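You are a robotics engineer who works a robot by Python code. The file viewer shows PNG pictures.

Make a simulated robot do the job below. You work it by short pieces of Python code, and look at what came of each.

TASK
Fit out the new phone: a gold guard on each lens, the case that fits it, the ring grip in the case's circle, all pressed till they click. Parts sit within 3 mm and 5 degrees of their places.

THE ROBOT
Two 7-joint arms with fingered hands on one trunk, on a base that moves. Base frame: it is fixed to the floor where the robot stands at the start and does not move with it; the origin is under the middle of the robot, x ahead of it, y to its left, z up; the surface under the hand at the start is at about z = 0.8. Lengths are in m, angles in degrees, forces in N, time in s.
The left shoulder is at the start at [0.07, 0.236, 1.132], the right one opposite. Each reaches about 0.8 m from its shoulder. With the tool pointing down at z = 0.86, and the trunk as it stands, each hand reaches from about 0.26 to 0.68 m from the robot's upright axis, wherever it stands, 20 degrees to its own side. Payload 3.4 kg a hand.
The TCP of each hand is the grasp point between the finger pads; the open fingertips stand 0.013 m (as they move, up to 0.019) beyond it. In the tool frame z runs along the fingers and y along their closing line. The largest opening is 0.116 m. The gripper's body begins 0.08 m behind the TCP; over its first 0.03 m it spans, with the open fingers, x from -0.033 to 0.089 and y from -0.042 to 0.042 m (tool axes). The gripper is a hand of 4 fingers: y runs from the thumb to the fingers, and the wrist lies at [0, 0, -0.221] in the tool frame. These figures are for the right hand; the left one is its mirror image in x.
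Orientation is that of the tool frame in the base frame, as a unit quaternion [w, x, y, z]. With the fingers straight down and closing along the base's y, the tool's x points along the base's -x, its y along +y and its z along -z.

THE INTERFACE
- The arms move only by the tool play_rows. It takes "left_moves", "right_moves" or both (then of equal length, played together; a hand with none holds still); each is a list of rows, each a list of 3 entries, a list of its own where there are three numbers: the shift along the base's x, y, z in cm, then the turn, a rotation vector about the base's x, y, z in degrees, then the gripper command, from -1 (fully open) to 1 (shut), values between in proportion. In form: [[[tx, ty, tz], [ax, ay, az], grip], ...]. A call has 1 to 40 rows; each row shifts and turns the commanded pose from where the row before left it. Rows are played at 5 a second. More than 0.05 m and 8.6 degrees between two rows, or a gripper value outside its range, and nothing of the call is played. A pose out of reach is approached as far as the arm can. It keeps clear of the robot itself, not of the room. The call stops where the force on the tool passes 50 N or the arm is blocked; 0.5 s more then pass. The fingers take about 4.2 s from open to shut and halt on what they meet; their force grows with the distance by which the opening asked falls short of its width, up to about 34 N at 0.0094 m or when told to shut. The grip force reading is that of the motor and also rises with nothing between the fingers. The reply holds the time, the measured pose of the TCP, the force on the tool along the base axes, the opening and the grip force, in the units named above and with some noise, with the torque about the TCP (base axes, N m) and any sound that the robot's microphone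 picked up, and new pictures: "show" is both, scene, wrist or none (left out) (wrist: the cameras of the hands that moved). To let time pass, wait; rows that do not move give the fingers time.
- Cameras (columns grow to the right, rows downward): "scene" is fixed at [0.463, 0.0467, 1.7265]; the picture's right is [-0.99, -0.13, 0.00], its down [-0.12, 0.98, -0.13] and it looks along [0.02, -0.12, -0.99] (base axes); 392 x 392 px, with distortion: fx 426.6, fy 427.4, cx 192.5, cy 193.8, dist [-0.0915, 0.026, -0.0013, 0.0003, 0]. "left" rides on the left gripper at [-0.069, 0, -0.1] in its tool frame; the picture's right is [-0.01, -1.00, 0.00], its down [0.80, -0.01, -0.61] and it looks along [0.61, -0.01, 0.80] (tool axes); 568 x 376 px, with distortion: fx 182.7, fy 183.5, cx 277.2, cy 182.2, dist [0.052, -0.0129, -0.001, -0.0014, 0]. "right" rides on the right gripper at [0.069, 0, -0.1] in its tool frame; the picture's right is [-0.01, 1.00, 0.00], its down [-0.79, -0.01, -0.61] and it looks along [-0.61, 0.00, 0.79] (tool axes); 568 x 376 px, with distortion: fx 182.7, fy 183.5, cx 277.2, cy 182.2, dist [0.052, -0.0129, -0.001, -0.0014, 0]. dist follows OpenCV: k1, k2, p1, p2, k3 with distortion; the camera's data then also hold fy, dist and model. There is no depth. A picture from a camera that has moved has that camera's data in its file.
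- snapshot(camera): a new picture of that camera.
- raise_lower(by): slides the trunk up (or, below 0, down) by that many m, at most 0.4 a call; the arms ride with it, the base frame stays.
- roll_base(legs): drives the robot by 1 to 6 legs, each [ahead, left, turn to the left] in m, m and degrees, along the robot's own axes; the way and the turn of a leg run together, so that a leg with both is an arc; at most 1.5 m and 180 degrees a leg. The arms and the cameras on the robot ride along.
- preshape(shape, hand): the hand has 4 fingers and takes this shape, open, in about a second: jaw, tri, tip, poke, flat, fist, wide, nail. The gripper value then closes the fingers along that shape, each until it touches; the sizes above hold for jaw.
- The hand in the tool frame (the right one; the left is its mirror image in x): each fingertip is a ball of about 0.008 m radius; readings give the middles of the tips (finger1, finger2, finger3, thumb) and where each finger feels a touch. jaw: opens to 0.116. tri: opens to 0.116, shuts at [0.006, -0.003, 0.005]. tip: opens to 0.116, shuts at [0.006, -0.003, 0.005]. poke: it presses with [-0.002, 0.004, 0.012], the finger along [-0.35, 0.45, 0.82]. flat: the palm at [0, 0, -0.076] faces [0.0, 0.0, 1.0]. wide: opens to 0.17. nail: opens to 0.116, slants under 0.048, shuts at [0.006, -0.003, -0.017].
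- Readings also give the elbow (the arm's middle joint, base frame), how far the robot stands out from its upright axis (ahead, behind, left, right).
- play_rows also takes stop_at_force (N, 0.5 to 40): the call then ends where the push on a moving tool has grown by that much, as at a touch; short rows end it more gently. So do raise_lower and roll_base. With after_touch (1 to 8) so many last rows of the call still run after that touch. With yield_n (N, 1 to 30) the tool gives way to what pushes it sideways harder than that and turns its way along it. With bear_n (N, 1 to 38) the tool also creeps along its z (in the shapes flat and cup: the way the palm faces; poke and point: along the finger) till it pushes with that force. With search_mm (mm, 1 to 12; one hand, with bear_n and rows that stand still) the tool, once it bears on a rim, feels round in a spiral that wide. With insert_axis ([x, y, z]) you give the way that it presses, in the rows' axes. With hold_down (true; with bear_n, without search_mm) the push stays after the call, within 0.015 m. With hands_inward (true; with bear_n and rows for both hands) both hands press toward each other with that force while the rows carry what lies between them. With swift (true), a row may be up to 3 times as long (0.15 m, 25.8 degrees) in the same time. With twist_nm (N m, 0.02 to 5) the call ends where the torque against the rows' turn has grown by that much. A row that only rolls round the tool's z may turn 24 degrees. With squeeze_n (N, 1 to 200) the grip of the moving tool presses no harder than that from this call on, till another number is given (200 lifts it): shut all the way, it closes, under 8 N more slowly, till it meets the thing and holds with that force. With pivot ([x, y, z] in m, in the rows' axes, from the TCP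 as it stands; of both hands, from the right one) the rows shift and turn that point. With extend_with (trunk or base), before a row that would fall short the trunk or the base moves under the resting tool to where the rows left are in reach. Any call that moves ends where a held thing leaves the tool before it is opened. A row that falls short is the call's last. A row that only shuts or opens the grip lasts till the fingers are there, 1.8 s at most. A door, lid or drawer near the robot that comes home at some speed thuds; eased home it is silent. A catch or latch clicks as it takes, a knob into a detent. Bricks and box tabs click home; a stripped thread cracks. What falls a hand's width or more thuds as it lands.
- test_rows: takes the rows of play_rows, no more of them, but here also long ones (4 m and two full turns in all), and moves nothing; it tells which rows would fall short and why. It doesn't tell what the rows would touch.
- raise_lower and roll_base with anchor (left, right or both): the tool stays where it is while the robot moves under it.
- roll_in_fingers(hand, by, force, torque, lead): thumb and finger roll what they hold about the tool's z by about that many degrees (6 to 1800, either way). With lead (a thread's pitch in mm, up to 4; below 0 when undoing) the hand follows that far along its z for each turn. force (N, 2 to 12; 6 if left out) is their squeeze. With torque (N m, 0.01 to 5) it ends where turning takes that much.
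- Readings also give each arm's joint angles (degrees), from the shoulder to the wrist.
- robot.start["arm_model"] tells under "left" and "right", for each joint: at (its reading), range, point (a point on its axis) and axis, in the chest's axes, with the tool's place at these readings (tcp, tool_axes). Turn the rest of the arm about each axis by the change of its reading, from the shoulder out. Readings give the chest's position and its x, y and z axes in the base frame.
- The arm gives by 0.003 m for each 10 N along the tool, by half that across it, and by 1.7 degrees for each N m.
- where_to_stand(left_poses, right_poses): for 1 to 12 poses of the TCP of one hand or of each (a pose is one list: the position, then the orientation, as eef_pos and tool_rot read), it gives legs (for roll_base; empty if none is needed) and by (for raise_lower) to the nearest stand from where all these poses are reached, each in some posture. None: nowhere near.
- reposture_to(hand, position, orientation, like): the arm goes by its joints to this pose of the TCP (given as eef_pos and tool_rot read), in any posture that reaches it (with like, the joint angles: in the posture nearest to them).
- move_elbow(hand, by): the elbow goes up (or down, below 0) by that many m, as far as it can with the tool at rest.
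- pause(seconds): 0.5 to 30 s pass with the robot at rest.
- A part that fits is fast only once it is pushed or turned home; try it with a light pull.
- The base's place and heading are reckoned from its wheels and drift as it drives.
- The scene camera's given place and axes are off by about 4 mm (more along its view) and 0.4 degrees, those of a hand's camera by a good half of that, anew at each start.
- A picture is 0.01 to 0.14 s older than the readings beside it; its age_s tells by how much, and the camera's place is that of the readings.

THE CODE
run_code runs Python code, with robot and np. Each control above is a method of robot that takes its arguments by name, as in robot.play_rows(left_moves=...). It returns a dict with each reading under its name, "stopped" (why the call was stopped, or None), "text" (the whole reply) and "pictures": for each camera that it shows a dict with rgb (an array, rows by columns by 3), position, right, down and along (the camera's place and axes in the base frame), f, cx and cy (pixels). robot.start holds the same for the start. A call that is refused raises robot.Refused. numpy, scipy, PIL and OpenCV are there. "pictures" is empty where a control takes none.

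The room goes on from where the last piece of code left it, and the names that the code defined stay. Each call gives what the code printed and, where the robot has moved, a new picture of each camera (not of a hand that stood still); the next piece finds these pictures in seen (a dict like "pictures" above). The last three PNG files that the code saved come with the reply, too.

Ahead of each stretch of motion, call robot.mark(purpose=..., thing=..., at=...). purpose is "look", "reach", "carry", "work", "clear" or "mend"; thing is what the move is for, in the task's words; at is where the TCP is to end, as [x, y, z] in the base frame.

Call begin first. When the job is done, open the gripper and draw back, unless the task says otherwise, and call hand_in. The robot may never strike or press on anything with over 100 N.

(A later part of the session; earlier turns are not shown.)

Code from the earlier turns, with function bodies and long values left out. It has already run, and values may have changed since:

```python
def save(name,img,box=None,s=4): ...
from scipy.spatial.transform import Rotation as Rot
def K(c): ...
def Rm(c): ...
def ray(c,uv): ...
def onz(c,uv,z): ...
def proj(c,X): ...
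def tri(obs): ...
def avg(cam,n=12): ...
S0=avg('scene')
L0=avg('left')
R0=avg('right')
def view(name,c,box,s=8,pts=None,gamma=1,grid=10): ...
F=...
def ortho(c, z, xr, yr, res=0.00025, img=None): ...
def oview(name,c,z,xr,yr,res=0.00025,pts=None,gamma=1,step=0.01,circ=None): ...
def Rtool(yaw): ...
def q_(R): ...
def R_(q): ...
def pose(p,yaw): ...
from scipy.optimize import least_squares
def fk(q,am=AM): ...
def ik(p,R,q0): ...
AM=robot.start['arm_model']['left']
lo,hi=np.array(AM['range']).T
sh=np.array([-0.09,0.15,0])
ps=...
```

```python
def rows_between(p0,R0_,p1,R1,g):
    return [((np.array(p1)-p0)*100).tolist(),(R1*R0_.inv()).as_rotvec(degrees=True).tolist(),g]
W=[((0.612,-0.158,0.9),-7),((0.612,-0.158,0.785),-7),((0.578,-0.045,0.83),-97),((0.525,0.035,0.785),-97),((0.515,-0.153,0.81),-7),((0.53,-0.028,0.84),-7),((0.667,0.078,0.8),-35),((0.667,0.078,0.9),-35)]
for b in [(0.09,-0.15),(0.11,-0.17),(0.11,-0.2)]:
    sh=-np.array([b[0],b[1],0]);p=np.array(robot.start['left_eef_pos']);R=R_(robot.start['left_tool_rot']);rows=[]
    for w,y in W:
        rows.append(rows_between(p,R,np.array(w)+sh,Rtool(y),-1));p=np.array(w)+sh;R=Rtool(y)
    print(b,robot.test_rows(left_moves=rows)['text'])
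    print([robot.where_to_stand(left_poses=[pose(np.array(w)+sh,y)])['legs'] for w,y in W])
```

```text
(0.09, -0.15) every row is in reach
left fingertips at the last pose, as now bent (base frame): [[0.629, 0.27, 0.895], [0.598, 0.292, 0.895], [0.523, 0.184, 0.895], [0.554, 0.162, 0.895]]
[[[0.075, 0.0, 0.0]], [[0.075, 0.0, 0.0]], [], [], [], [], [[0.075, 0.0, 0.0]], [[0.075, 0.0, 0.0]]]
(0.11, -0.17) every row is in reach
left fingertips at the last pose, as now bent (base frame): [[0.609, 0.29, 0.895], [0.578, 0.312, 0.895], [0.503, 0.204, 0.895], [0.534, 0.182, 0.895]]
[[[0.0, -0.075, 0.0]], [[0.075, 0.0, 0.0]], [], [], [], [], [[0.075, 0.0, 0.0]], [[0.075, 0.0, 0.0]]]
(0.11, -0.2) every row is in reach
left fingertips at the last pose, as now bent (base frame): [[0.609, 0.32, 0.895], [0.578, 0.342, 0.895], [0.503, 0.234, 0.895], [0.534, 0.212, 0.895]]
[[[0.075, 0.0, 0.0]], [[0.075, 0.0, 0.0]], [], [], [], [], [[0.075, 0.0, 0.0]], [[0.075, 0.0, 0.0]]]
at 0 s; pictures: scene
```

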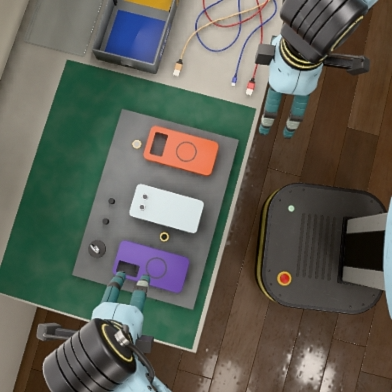

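```python
robot.mark(purpose="reach",thing="gold guard",at=[0.644,0.015,1.084])
r=robot.roll_base(legs=[[0.10,-0.16,0]]);print(r['text'])
L1=avg('left');S1=avg('scene');R1=avg('right');r1=r
view('a.png',L1,(190,0,410,190),5)
```

```text
clock: 2.2
left_eef_pos: [0.6426, 0.0109, 1.0834]
left_tool_rot: [-0.001, 0.002, 1.0, 0.0]
left_contact_force: [0.4, 0.8, 0.5]
left_wrist_torque: [0.0, -0.03, -0.01]
left_gripper_width: 0.1157
left_gripper_force: 0.0
left_shape: jaw
left_fingertips: [[-0.0197, 0.0656, 0.0047], [0.0185, 0.0669, 0.0048], [0.0186, -0.0659, 0.0057], [-0.0192, -0.0664, 0.0059]]
left_joint angles: [98.0, 27.9, -69.3, 70.0, -91.6, 115.3, -47.0]
left_elbow: [0.4206, 0.1765, 1.1755]
right_eef_pos: [0.4549, -0.3675, 1.0971]
right_tool_rot: [-0.001, 0.001, 1.0, 0.0]
right_contact_force: [-0.3, -0.3, -0.5]
right_wrist_torque: [-0.02, -0.03, -0.02]
right_gripper_width: 0.1157
right_gripper_force: 0.1
right_shape: jaw
right_fingertips: [[0.0192, 0.0658, 0.0053], [-0.0186, 0.0662, 0.0045], [-0.0192, -0.066, 0.0052], [0.0195, -0.0658, 0.0047]]
right_joint angles: [-17.4, 130.6, 45.9, 119.5, 134.0, -87.9, -38.7]
right_elbow: [0.246, -0.5903, 1.3103]
trunk travel left (down, up): [-0.638, 0.302]
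robot x, y, heading: [0.1014, -0.1657, -0.4]
stands out: [0.639, 0.263, 0.415, 0.505]
chest position: [0.1015, -0.1617, 1.1308]
chest axes: [[1.0, -0.0027, -0.0023], [0.0027, 1.0, -0.0003], [0.0023, 0.0003, 1.0]]
at 2 s; pictures: scene, right, left, a.png
```

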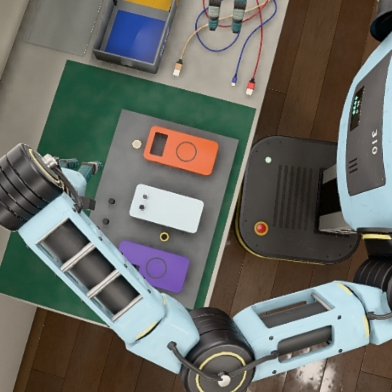

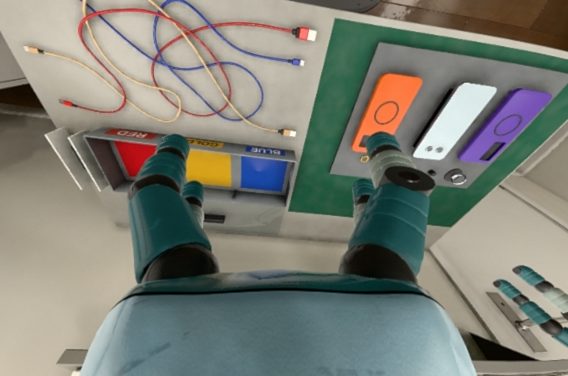

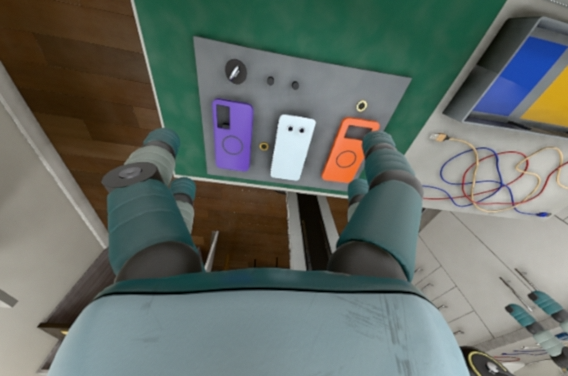

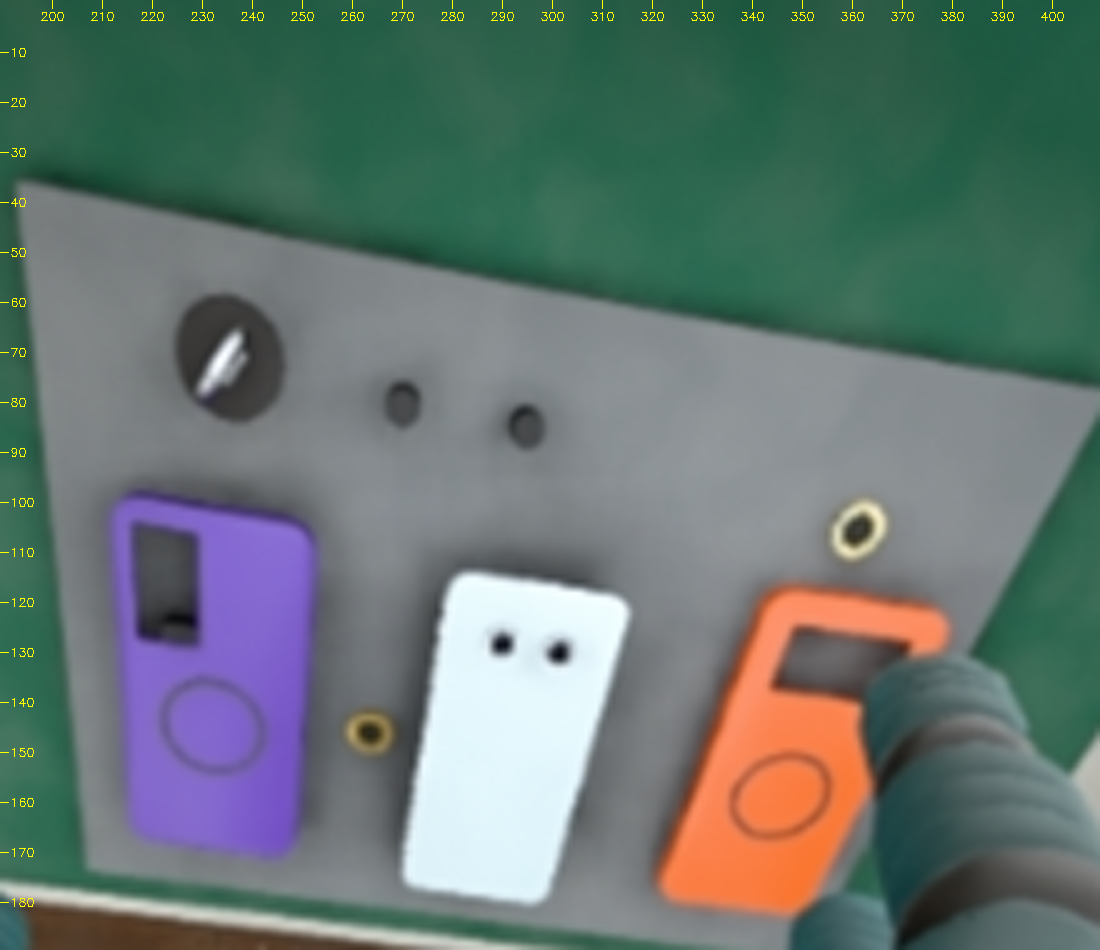

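```python
def px(X,Y,box,s): return (X/s+box[0]-.5,Y/s+box[1]-.5)
b=(190,0)
N={'lensA':px(559,653,b,5),'lensB':px(502,644,b,5),'g1':px(370,733,b,5),'g2':px(859,530,b,5),'ocirc':px(780,796,b,5),'pcirc':px(212,725,b,5),'peg1':px(525,425,b,5),'matc2':px(85,869,b,5)}
for k in N:
    F[k].append((L1,N[k]))
    X,e=tri([o for o in F[k] if o[0] is L0 or o[0] is L1]);print(k,X.round(4),e)
view('a.png',R1,(325,40,568,200),5)
for c in (L1,R1): print(c['position'],c['right'],c['down'],c['along'])
```

```text
lensA [ 0.5722 -0.0367  0.8328] [array([0.13, 0.29]), array([-0.1 , -0.23])]
lensB [ 0.5752 -0.014   0.8311] [array([0.14, 0.33]), array([-0.12, -0.26])]
g1 [0.5232 0.0419 0.8044] [array([0.09, 0.2 ]), array([-0.08, -0.17])]
g2 [ 0.6097 -0.1542  0.8022] [array([0.21, 0.51]), array([-0.17, -0.41])]
ocirc [ 0.4992 -0.1456  0.8171] [array([0.22, 0.36]), array([-0.14, -0.31])]
pcirc [0.5322 0.1091 0.8175] [array([-0.04, -0.11]), array([0.06, 0.08])]
peg1 [ 0.6471 -0.0201  0.8108] [array([ 0.03, -0.03]), array([0.01, 0.02])]
matc2 [0.4457 0.1875 0.8037] [array([-0.15, -0.28]), array([0.16, 0.23])]
[0.7114 0.0114 1.1845] [ 5.9e-03 -1.0e+00 -9.0e-04] [-0.7937 -0.0052  0.6082] [-0.6082 -0.0029 -0.7938]
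[ 0.3848 -0.3687  1.1972] [0.0113 0.9999 0.0016] [ 0.7952 -0.0099  0.6063] [ 0.6063 -0.0055 -0.7952]
at 2 s; pictures: a.png
```

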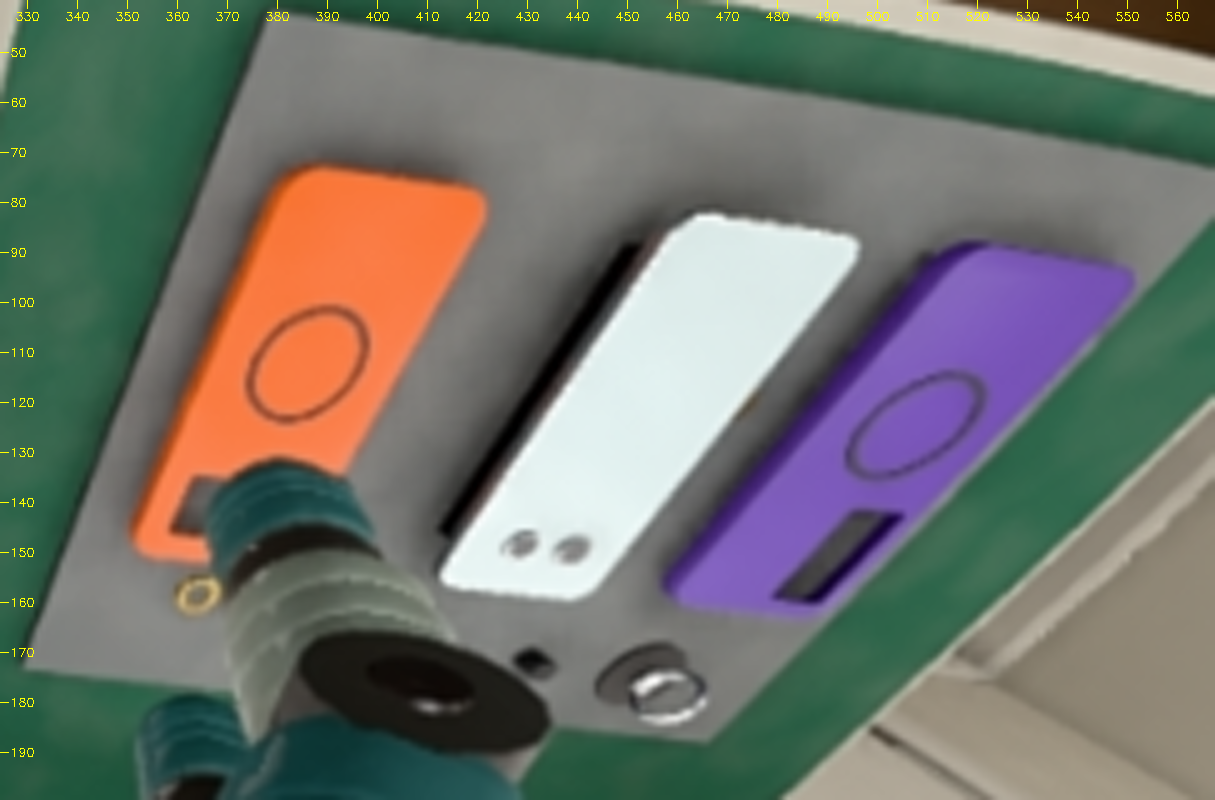

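```python
LOG=[]
def G(w): return float(np.clip(1-2*w/0.116,-1,1))
def brief(r):
    global last
    last=r;LOG.append(r)
    print('\n'.join(l for l in r['text'].split('\n') if not l.startswith(('right_','trunk','stands','chest','left_elbow','left_shape'))))
def cur():
    return np.array(last['left_eef_pos']),R_(last['left_tool_rot'])
def sm(t): return t*t*(3-2*t)
def path_rows(p0,Ra,pts,Rb,g,n,rot=(0,1)):
    # Bezier through control points, eased
    from math import comb
    C=[np.array(p0)]+[np.array(p) for p in pts];m=len(C)-1
    rv=(Rb*Ra.inv()).as_rotvec(degrees=True)
    rows=[];pp=C[0];sp=0
    for i in range(1,n+1):
        t=sm(i/n)*.7+.3*i/n
        p=sum(comb(m,k)*t**k*(1-t)**(m-k)*C[k] for k in range(m+1))
        u=np.clip((i/n-rot[0])/(rot[1]-rot[0]),0,1);s=sm(u)*.5+.5*u
        gi=g if np.isscalar(g) else g[0]+(g[1]-g[0])*min(1,i/n/0.9)
        rows.append([((p-pp)*100).tolist(),(rv*(s-sp)).tolist(),float(gi)]);pp=p;sp=s
    return rows
robot.mark(purpose="reach",thing="gold guard",at=[0.604,-0.151,0.86])
r=robot.preshape(shape='nail',hand='left');brief(r)
p,R=cur()
r=robot.play_rows(left_moves=path_rows(p,R,[(0.606,-0.14,1.0),(0.604,-0.151,0.86)],Rtool(-7),(-1,G(0.032)),16));brief(r)
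L2=avg('left');r2=r
view('a.png',L2,(150,0,420,280),4)
```

```text
clock: 3.1
left_eef_pos: [0.6426, 0.01, 1.0833]
left_tool_rot: [-0.001, 0.002, 1.0, 0.0]
left_contact_force: [1.3, 0.5, 0.6]
left_wrist_torque: [0.03, 0.03, 0.01]
left_gripper_width: 0.1157
left_gripper_force: 0.0
left_fingertips: [[-0.0197, 0.0656, 0.0047], [0.0185, 0.0669, 0.0048], [0.0186, -0.0659, 0.0057], [-0.0192, -0.0664, 0.0059]]
left_joint angles: [98.0, 27.8, -69.4, 69.9, -91.7, 115.3, -47.0]
robot x, y, heading: [0.1014, -0.1657, -0.4]
clock: 7.6
left_eef_pos: [0.604, -0.1519, 0.8593]
left_tool_rot: [-0.001, 0.062, 0.998, -0.001]
left_contact_force: [0.8, 0.5, -0.2]
left_wrist_torque: [-0.02, 0.0, 0.0]
left_gripper_width: 0.0321
left_gripper_force: 0.1
left_fingertips: [[-0.0191, 0.0244, -0.0178], [0.0188, 0.0239, -0.0178], [0.0187, -0.0236, -0.0167], [-0.0192, -0.0244, -0.0172]]
left_joint angles: [85.8, 13.4, -93.0, 76.7, -93.0, 85.0, -33.4]
left joints allow a turn about the tool's z of: [130.0, -200.0]
robot x, y, heading: [0.1014, -0.1657, -0.4]
at 8 s; pictures: scene, left, a.png
```

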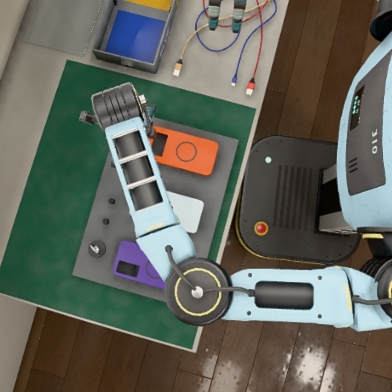

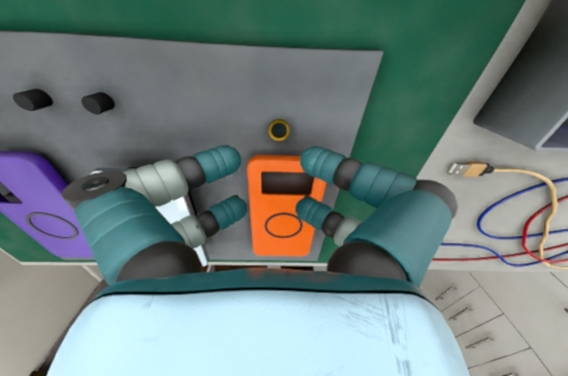

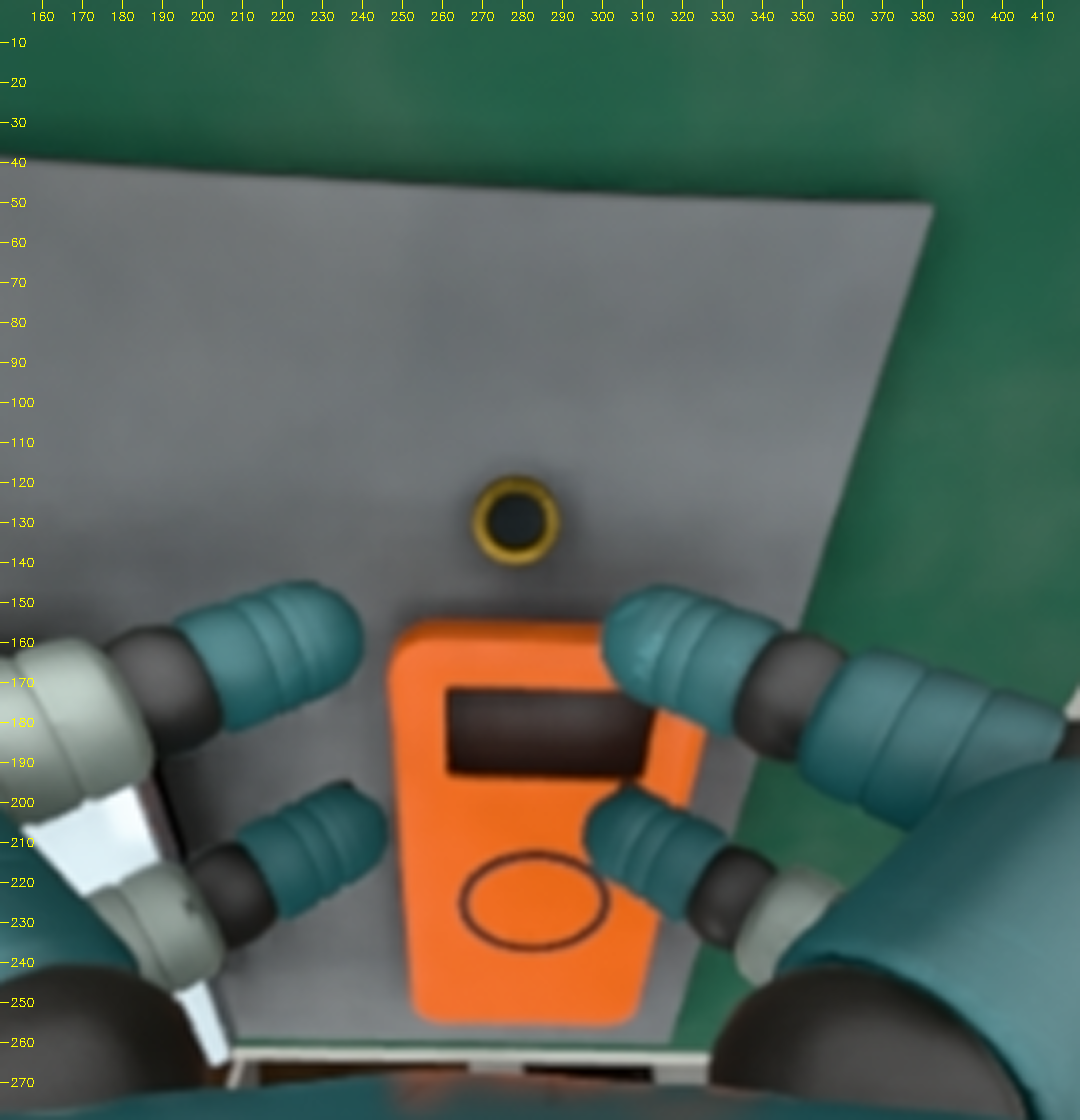

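```python
view('a.png',L2,(255,108,303,152),20,gamma=.7,grid=5)
tips=np.array(r2['left_fingertips']);p,R=cur()
T=p+R.apply(tips)
print(proj(L2,T))
view('b.png',L2,(195,135,345,240),7,pts=proj(L2,T),gamma=.6)
F['g2'].append((L2,(278.5,130)))
F['ocirc'].append((L2,(283.1,225.2)))
for k in ('g2','ocirc'):
    for cs in ([L0,L1,L2],[L1,L2]):
        X,e=tri([o for o in F[k] if any(o[0] is c for c in cs)]);print(k,X.round(4),e)
print(L2['position'],Rm(L2))
for c,r in ((L0,robot.start),(L1,r1),(L2,r2)):
    R=R_(r['left_tool_rot']);print(R.inv().apply(c['position']-r['left_eef_pos']),(R.as_matrix().T@Rm(c)).T.round(4).tolist())
oview('c.png',L2,0.805,(0.54,0.66),(-0.22,-0.09),0.000125);
```

```text
[[235.06742577 156.62569404]
 [243.3439594  207.75156421]
 [315.51674179 206.98519719]
 [327.07569083 156.78653276]]
g2 [ 0.6099 -0.1521  0.8054] [array([0.7 , 0.37]), array([-0.64, -0.06]), array([ 0.28, -0.67])]
g2 [ 0.6107 -0.152   0.8087] [array([0.01, 0.01]), array([ 0.  , -0.01])]
ocirc [ 0.4997 -0.1446  0.8195] [array([0.75, 0.5 ]), array([-0.22,  0.04]), array([-0.51, -1.06])]
ocirc [ 0.5003 -0.1449  0.8211] [array([0.16, 0.16]), array([-0.31, -0.34])]
[ 0.6716 -0.1574  0.9621] [[-0.1129 -0.7877 -0.6055]
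 [-0.9936  0.0908  0.0671]
 [ 0.0021  0.6092 -0.793 ]]
[-0.06850126  0.0004     -0.0994372 ] [[-0.01, -1.0, 0.0018], [0.796, -0.009, -0.6052], [0.6052, -0.0046, 0.796]]
[-0.06859511  0.00077479 -0.1012374 ] [[-0.0099, -1.0, 0.0009], [0.7949, -0.0084, -0.6066], [0.6066, -0.0053, 0.795]]
[-0.06756836  0.00269109 -0.10293262] [[-0.0109, -0.9999, -0.0], [0.794, -0.0087, -0.6077], [0.6077, -0.0067, 0.7942]]
at 8 s; pictures: a.png, b.png, c.png
```

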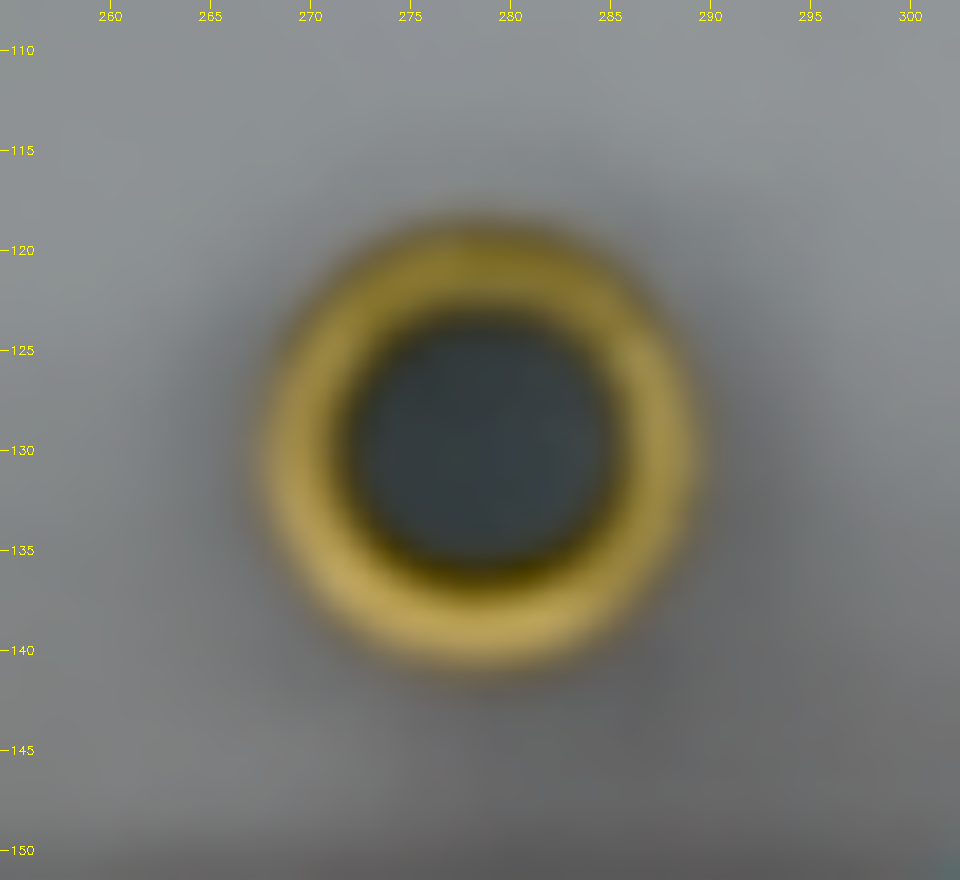

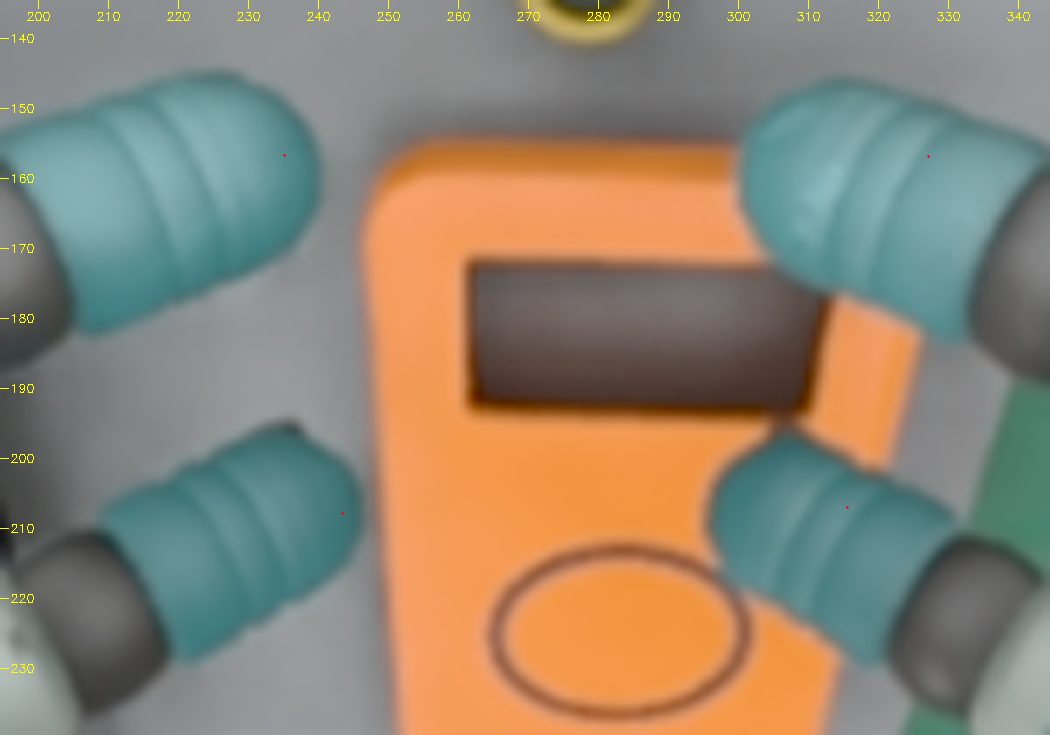

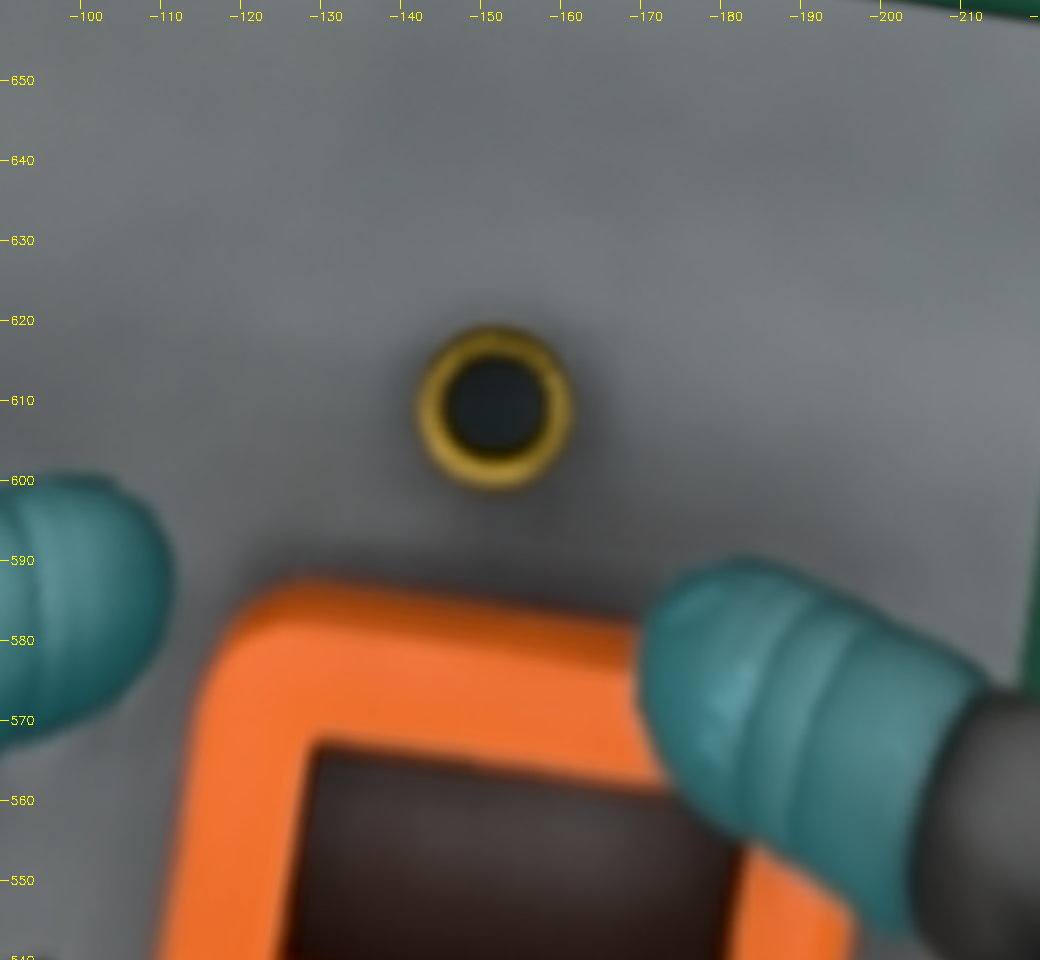

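```python
print(seen['left']['position'],seen['left']['age_s'])
s=robot.snapshot(camera='left');print(s.keys(),s['pictures']['left']['position'])
t=robot.test_rows(left_moves=[[[0,0,0],[0,0,0],G(0.032)]]);print(t['text'],t.keys())
print(T)
r=robot.pause(seconds=0.5);brief(r);print(r['chest position'],r['chest axes'],r2['chest position'])
s=robot.snapshot(camera='left');print(s['pictures']['left']['position'])
view('a.png',L0,(135,115,215,215),9,gamma=.6)
view('b.png',L0,(335,115,415,215),9,gamma=.6)
```

```text
[ 0.6716 -0.1574  0.9621] 0.134
dict_keys(['stopped', 'text', 'taken', 'pictures']) [ 0.6716 -0.1574  0.9621]
every row is in reach
left fingertips at the last pose, as now bent (base frame): [[0.625, -0.129, 0.879], [0.587, -0.125, 0.878], [0.582, -0.172, 0.877], [0.619, -0.177, 0.878]] dict_keys(['stopped', 'text', 'every row is in reach', 'left fingertips at the last pose, as now bent (base frame)', 'pictures'])
[[ 0.62601079 -0.13001839  0.87701243]
 [ 0.5883404  -0.12582357  0.87708445]
 [ 0.5825583  -0.17297267  0.87608498]
 [ 0.62006885 -0.17845657  0.87651572]]
clock: 8.1
left_eef_pos: [0.6038, -0.1518, 0.8597]
left_tool_rot: [-0.001, 0.062, 0.998, -0.001]
left_contact_force: [0.5, -0.3, -0.3]
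left_mean force: [0.17, 0.05, 0.25]
left_wrist_torque: [0.0, -0.02, 0.0]
left_gripper_width: 0.0321
left_gripper_force: 0.1
left_fingertips: [[-0.0191, 0.0244, -0.0178], [0.0188, 0.0239, -0.0178], [0.0187, -0.0236, -0.0167], [-0.0192, -0.0244, -0.0172]]
left_joint angles: [85.8, 13.4, -93.0, 76.7, -93.0, 85.0, -33.4]
robot x, y, heading: [0.1014, -0.1657, -0.4]
[0.1016, -0.1628, 1.1319] [[1.0, -0.0027, -0.0027], [0.0027, 1.0, 0.0008], [0.0027, -0.0008, 1.0]] [0.1016, -0.1628, 1.1319]
[ 0.6715 -0.1573  0.9625]
at 8 s; pictures: scene, a.png, b.png
```

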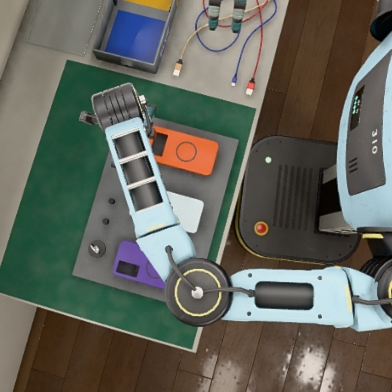

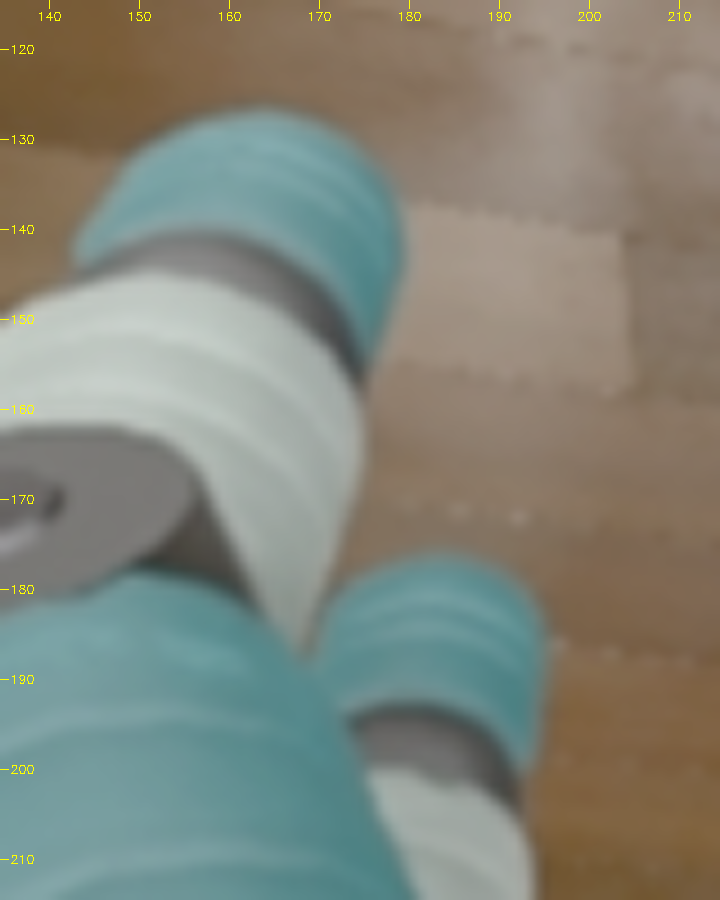

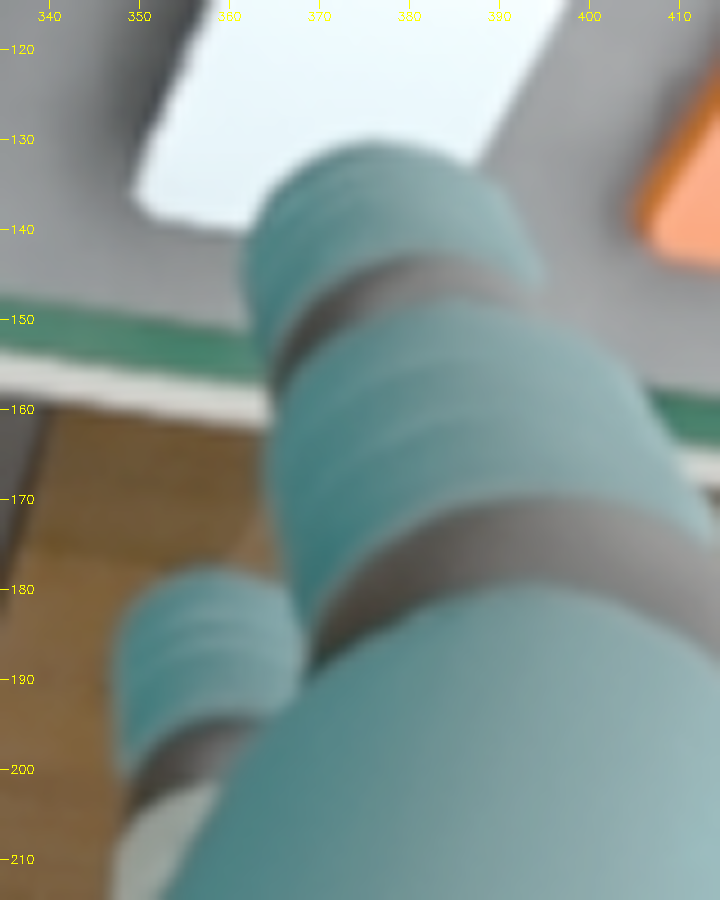

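```python
from scipy.ndimage import map_coordinates, gaussian_filter1d
def samp(img,uv):
    uv=np.asarray(uv);return np.stack([map_coordinates(img[...,k],[uv[...,1],uv[...,0]],order=3,mode='nearest',prefilter=True) for k in range(3)],-1)
def sampf(img,uv):
    uv=np.asarray(uv,np.float32);sh=uv.shape[:-1]
    return np.stack([map_coordinates(img[...,k],[uv[...,1].ravel(),uv[...,0].ravel()],order=1,mode='nearest').reshape(sh) for k in range(3)],-1)
def edges(c,pts,nrm,w=3.0,lum=False):
    img=c.get('f32',c['rgb'].astype(float));t=np.arange(-w-1,w+1.01,0.1)
    uv=pts[:,None,:]+nrm[:,None,:]*t[None,:,None]
    v=samp(img,uv)
    if lum: v=(v@np.array([.299,.587,.114]))[...,None]
    d=np.linalg.norm(gaussian_filter1d(v,5,axis=1,order=1),axis=-1)*10
    d[:,:10]=0;d[:,-10:]=0
    i=d.argmax(1);return pts+nrm*t[i][:,None],d.max(1)
def arc(c,cen,r,a0,a1,n=12,w=2.5):
    a=np.radians(np.linspace(a0,a1,n));nr=np.c_[np.cos(a),-np.sin(a)]
    return edges(c,np.array(cen)+r*nr,nr,w)[0]
t0=np.array(robot.start['left_fingertips']);t2=np.array(r2['left_fingertips'])
FE=[(t2[0],arc(L2,(225,160),15.3,-50,70)),(t2[1],arc(L2,(234.3,208),12,-45,50)),(t2[2],arc(L2,(307.5,208.5),12,130,225)),(t2[3],arc(L2,(315.3,161),15.3,100,230)),
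    (t0[0],arc(L0,(165,141),14.5,0,100)),(t0[1],arc(L0,(184,187.5),11.5,0,110)),(t0[2],arc(L0,(358,188.5),11,70,180)),(t0[3],arc(L0,(375.5,144),14,80,180))]
Rc0=np.array([[-0.0103,-1,0.0009],[0.795,-0.0087,-0.6065],[0.6065,-0.0055,0.795]]).T
u,_,vt=np.linalg.svd(Rc0);Rc0=u@vt;pc0=np.array([-0.069,0,-0.1])
def mk(pos,R,base=L0,img=None):
    c={k:base[k] for k in ('f','fy','cx','cy','dist','rgb')};c['f32']=base.get('f32',base['rgb'].astype(float))
    c['position']=np.array(pos);c['right'],c['down'],c['along']=R.T;return c
def fres(x):
    c=mk(pc0+x[:3]/1000,Rot.from_rotvec(x[3:6],degrees=True).as_matrix()@Rc0);out=[]
    for t,e in FE:
        d=ray(c,e);v=t-c['position'];out.append((np.linalg.norm(np.cross(d,v),axis=1)*1000-x[6]))
    return out
s=least_squares(lambda x:np.r_[np.concatenate(fres(x))/0.3,x[:3]/2.5,x[3:6]/0.25],[0,0,0,0,0,0,8]);print(s.x.round(2))
for o in fres(s.x):print(o.round(2))
s2=least_squares(lambda x:np.r_[np.concatenate(fres(x))/0.3,x[:3]/25,x[3:6]/5],[0,0,0,0,0,0,8]);print(s2.x.round(2),np.concatenate(fres(s2.x)).std())
view('a.png',L2,(195,135,345,240),7,pts=np.concatenate([e for t,e in FE[:4]]),gamma=.6)
```

```text
[-2.3  -3.33 -3.19 -0.11  0.62 -0.01  7.83]
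[-0.33 -0.14 -0.12  0.08  0.16  0.27  0.44  0.55  0.49  0.57  0.51  0.36]
[-1.04 -0.86 -0.87 -0.78  0.85  0.97  1.11  1.27  0.01  0.28  0.35  0.3 ]
[-0.29 -0.29 -0.33 -0.29 -0.43 -0.34 -0.31 -0.32 -0.51 -0.76  1.09  1.12]
[ 0.43  0.28 -0.69 -0.44  0.07  0.78  0.67  0.55  0.48  0.32  0.23  0.31]
[-0.8  -0.79 -0.9  -0.73 -0.74 -0.65 -0.47 -0.46 -0.43 -0.4  -0.29 -0.28]
[ 0.04 -0.16  0.18  0.29  0.35  0.36  0.35  0.24  0.31  0.34  0.31  0.3 ]
[ 0.03  0.09  0.11  0.01  0.04  0.12 -0.05  0.08 -0.14 -0.17 -0.24 -0.18]
[-0.57 -0.37 -0.37 -0.28 -0.23 -0.16 -0.12  0.02  0.01  0.12  0.18  0.34]
[-2.76 -3.38 -2.83 -0.13  0.9   0.01  7.82] 0.489389076970413
at 8 s; pictures: a.png
```

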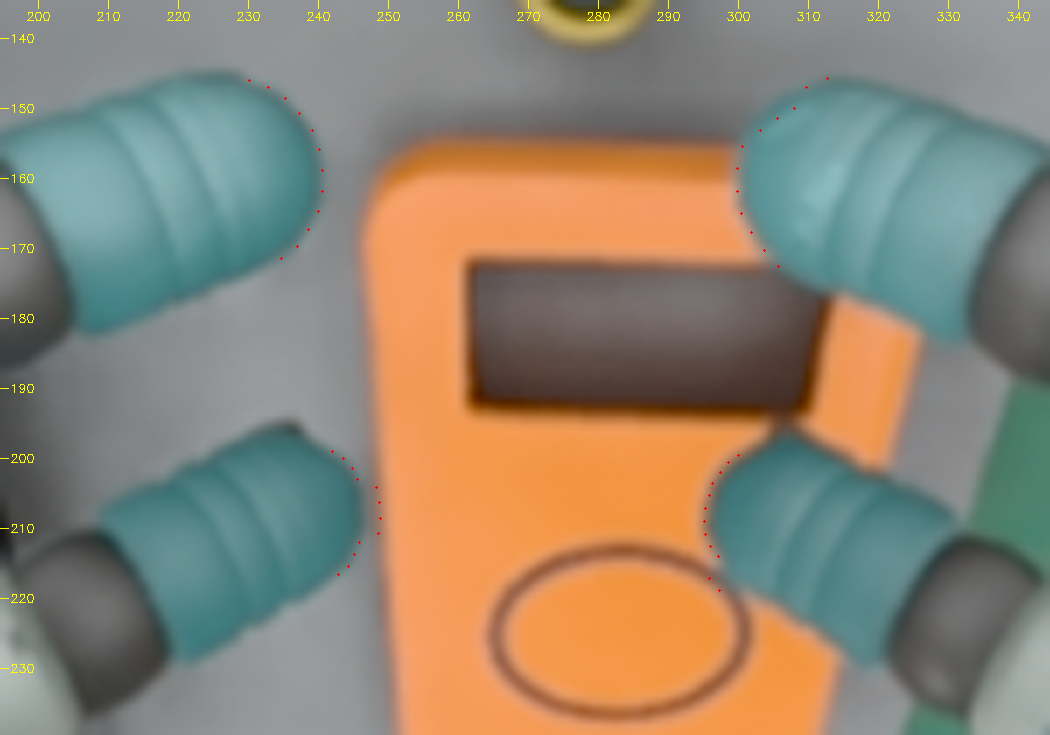

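```python
FE[1]=(t2[1],arc(L2,(233.6,208),12,-45,50,w=1.2)); FE[2]=(t2[2],FE[2][1][:10])
# ---- model based bundle adjustment (mm, deg)
PAR=dict(mx=551.,my=-22.,ma=-7.8,ml=270.,mw=382.,mz=803.,
 px=527.,py=-19.,pa=-7.8,pl=149.,pw=72.,pz=829.,
 ox=512.,oy=-147.,oa=-7.8,ol=154.,ow=77.,oz=818.,ocx=499.5,ocy=-145.5,cr=22.,
 vcx=532.2,vcy=109.,g1x=523.2,g1y=42.,g2x=610.,g2y=-153.,gh=3.5,gi=6.7,
 ax=572.2,ay=-36.7,bx=575.2,by=-14.,lh=3.,lr=4.5)
def circle(cx,cy,z,r,n=24):
    a=np.arange(n)*2*np.pi/n;return np.c_[cx+r*np.cos(a),cy+r*np.sin(a),np.full(n,z)]/1000,np.c_[np.cos(a),np.sin(a),0*a]
def rect(cx,cy,a,l,w,z,m=10,n=12):
    R=Rot.from_euler('z',a,degrees=True);P=[];Nn=[]
    for s in (1,-1):
        for t in np.linspace(-1,1,n):
            P+=[[s*l/2,t*(w/2-m),0],[t*(l/2-m),s*w/2,0]];Nn+=[[s,0,0],[0,s,0]]
    return (R.apply(P)+[cx,cy,z])/1000,R.apply(Nn)
def model(q):
    return dict(mat=rect(q['mx'],q['my'],q['ma'],q['ml'],q['mw'],q['mz'],n=20),phone=rect(q['px'],q['py'],q['pa'],q['pl'],q['pw'],q['pz']),
      case=rect(q['ox'],q['oy'],q['oa'],q['ol'],q['ow'],q['oz'],m=13),oc=circle(q['ocx'],q['ocy'],q['oz'],q['cr']),vc=circle(q['vcx'],q['vcy'],q['oz'],q['cr']),
      g1=circle(q['g1x'],q['g1y'],q['mz']+q['gh'],q['gi'],16),g2=circle(q['g2x'],q['g2y'],q['mz']+q['gh'],q['gi'],16),
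      la=circle(q['ax'],q['ay'],q['pz']+q['lh'],q['lr'],12),lb=circle(q['bx'],q['by'],q['pz']+q['lh'],q['lr'],12))
HC=s.x.copy()
def handcam(r,c,hc=None,d=np.zeros(6)):
    hc=HC if hc is None else hc
    R=(Rot.from_rotvec(d[3:],degrees=True)*R_(r['left_tool_rot'])).as_matrix()
    return mk(np.array(r['left_eef_pos'])+d[:3]/1000+R@(pc0+hc[:3]/1000),R@Rot.from_rotvec(hc[3:6],degrees=True).as_matrix()@Rc0,c)
for c,r,n in ((L0,robot.start,'a'),(L1,r1,'b'),(L2,r2,'c')):
    cc=handcam(r,c);M=model(PAR)
    view(n+'.png',c,{'a':(260,0,560,180),'b':(180,20,430,200),'c':(0,10,400,280)}[n],4 if n!='c' else 3,pts=np.concatenate([proj(cc,v[0]) for v in M.values()]),grid=20)
```

```text
at 8 s; pictures: a.png, b.png, c.png
```

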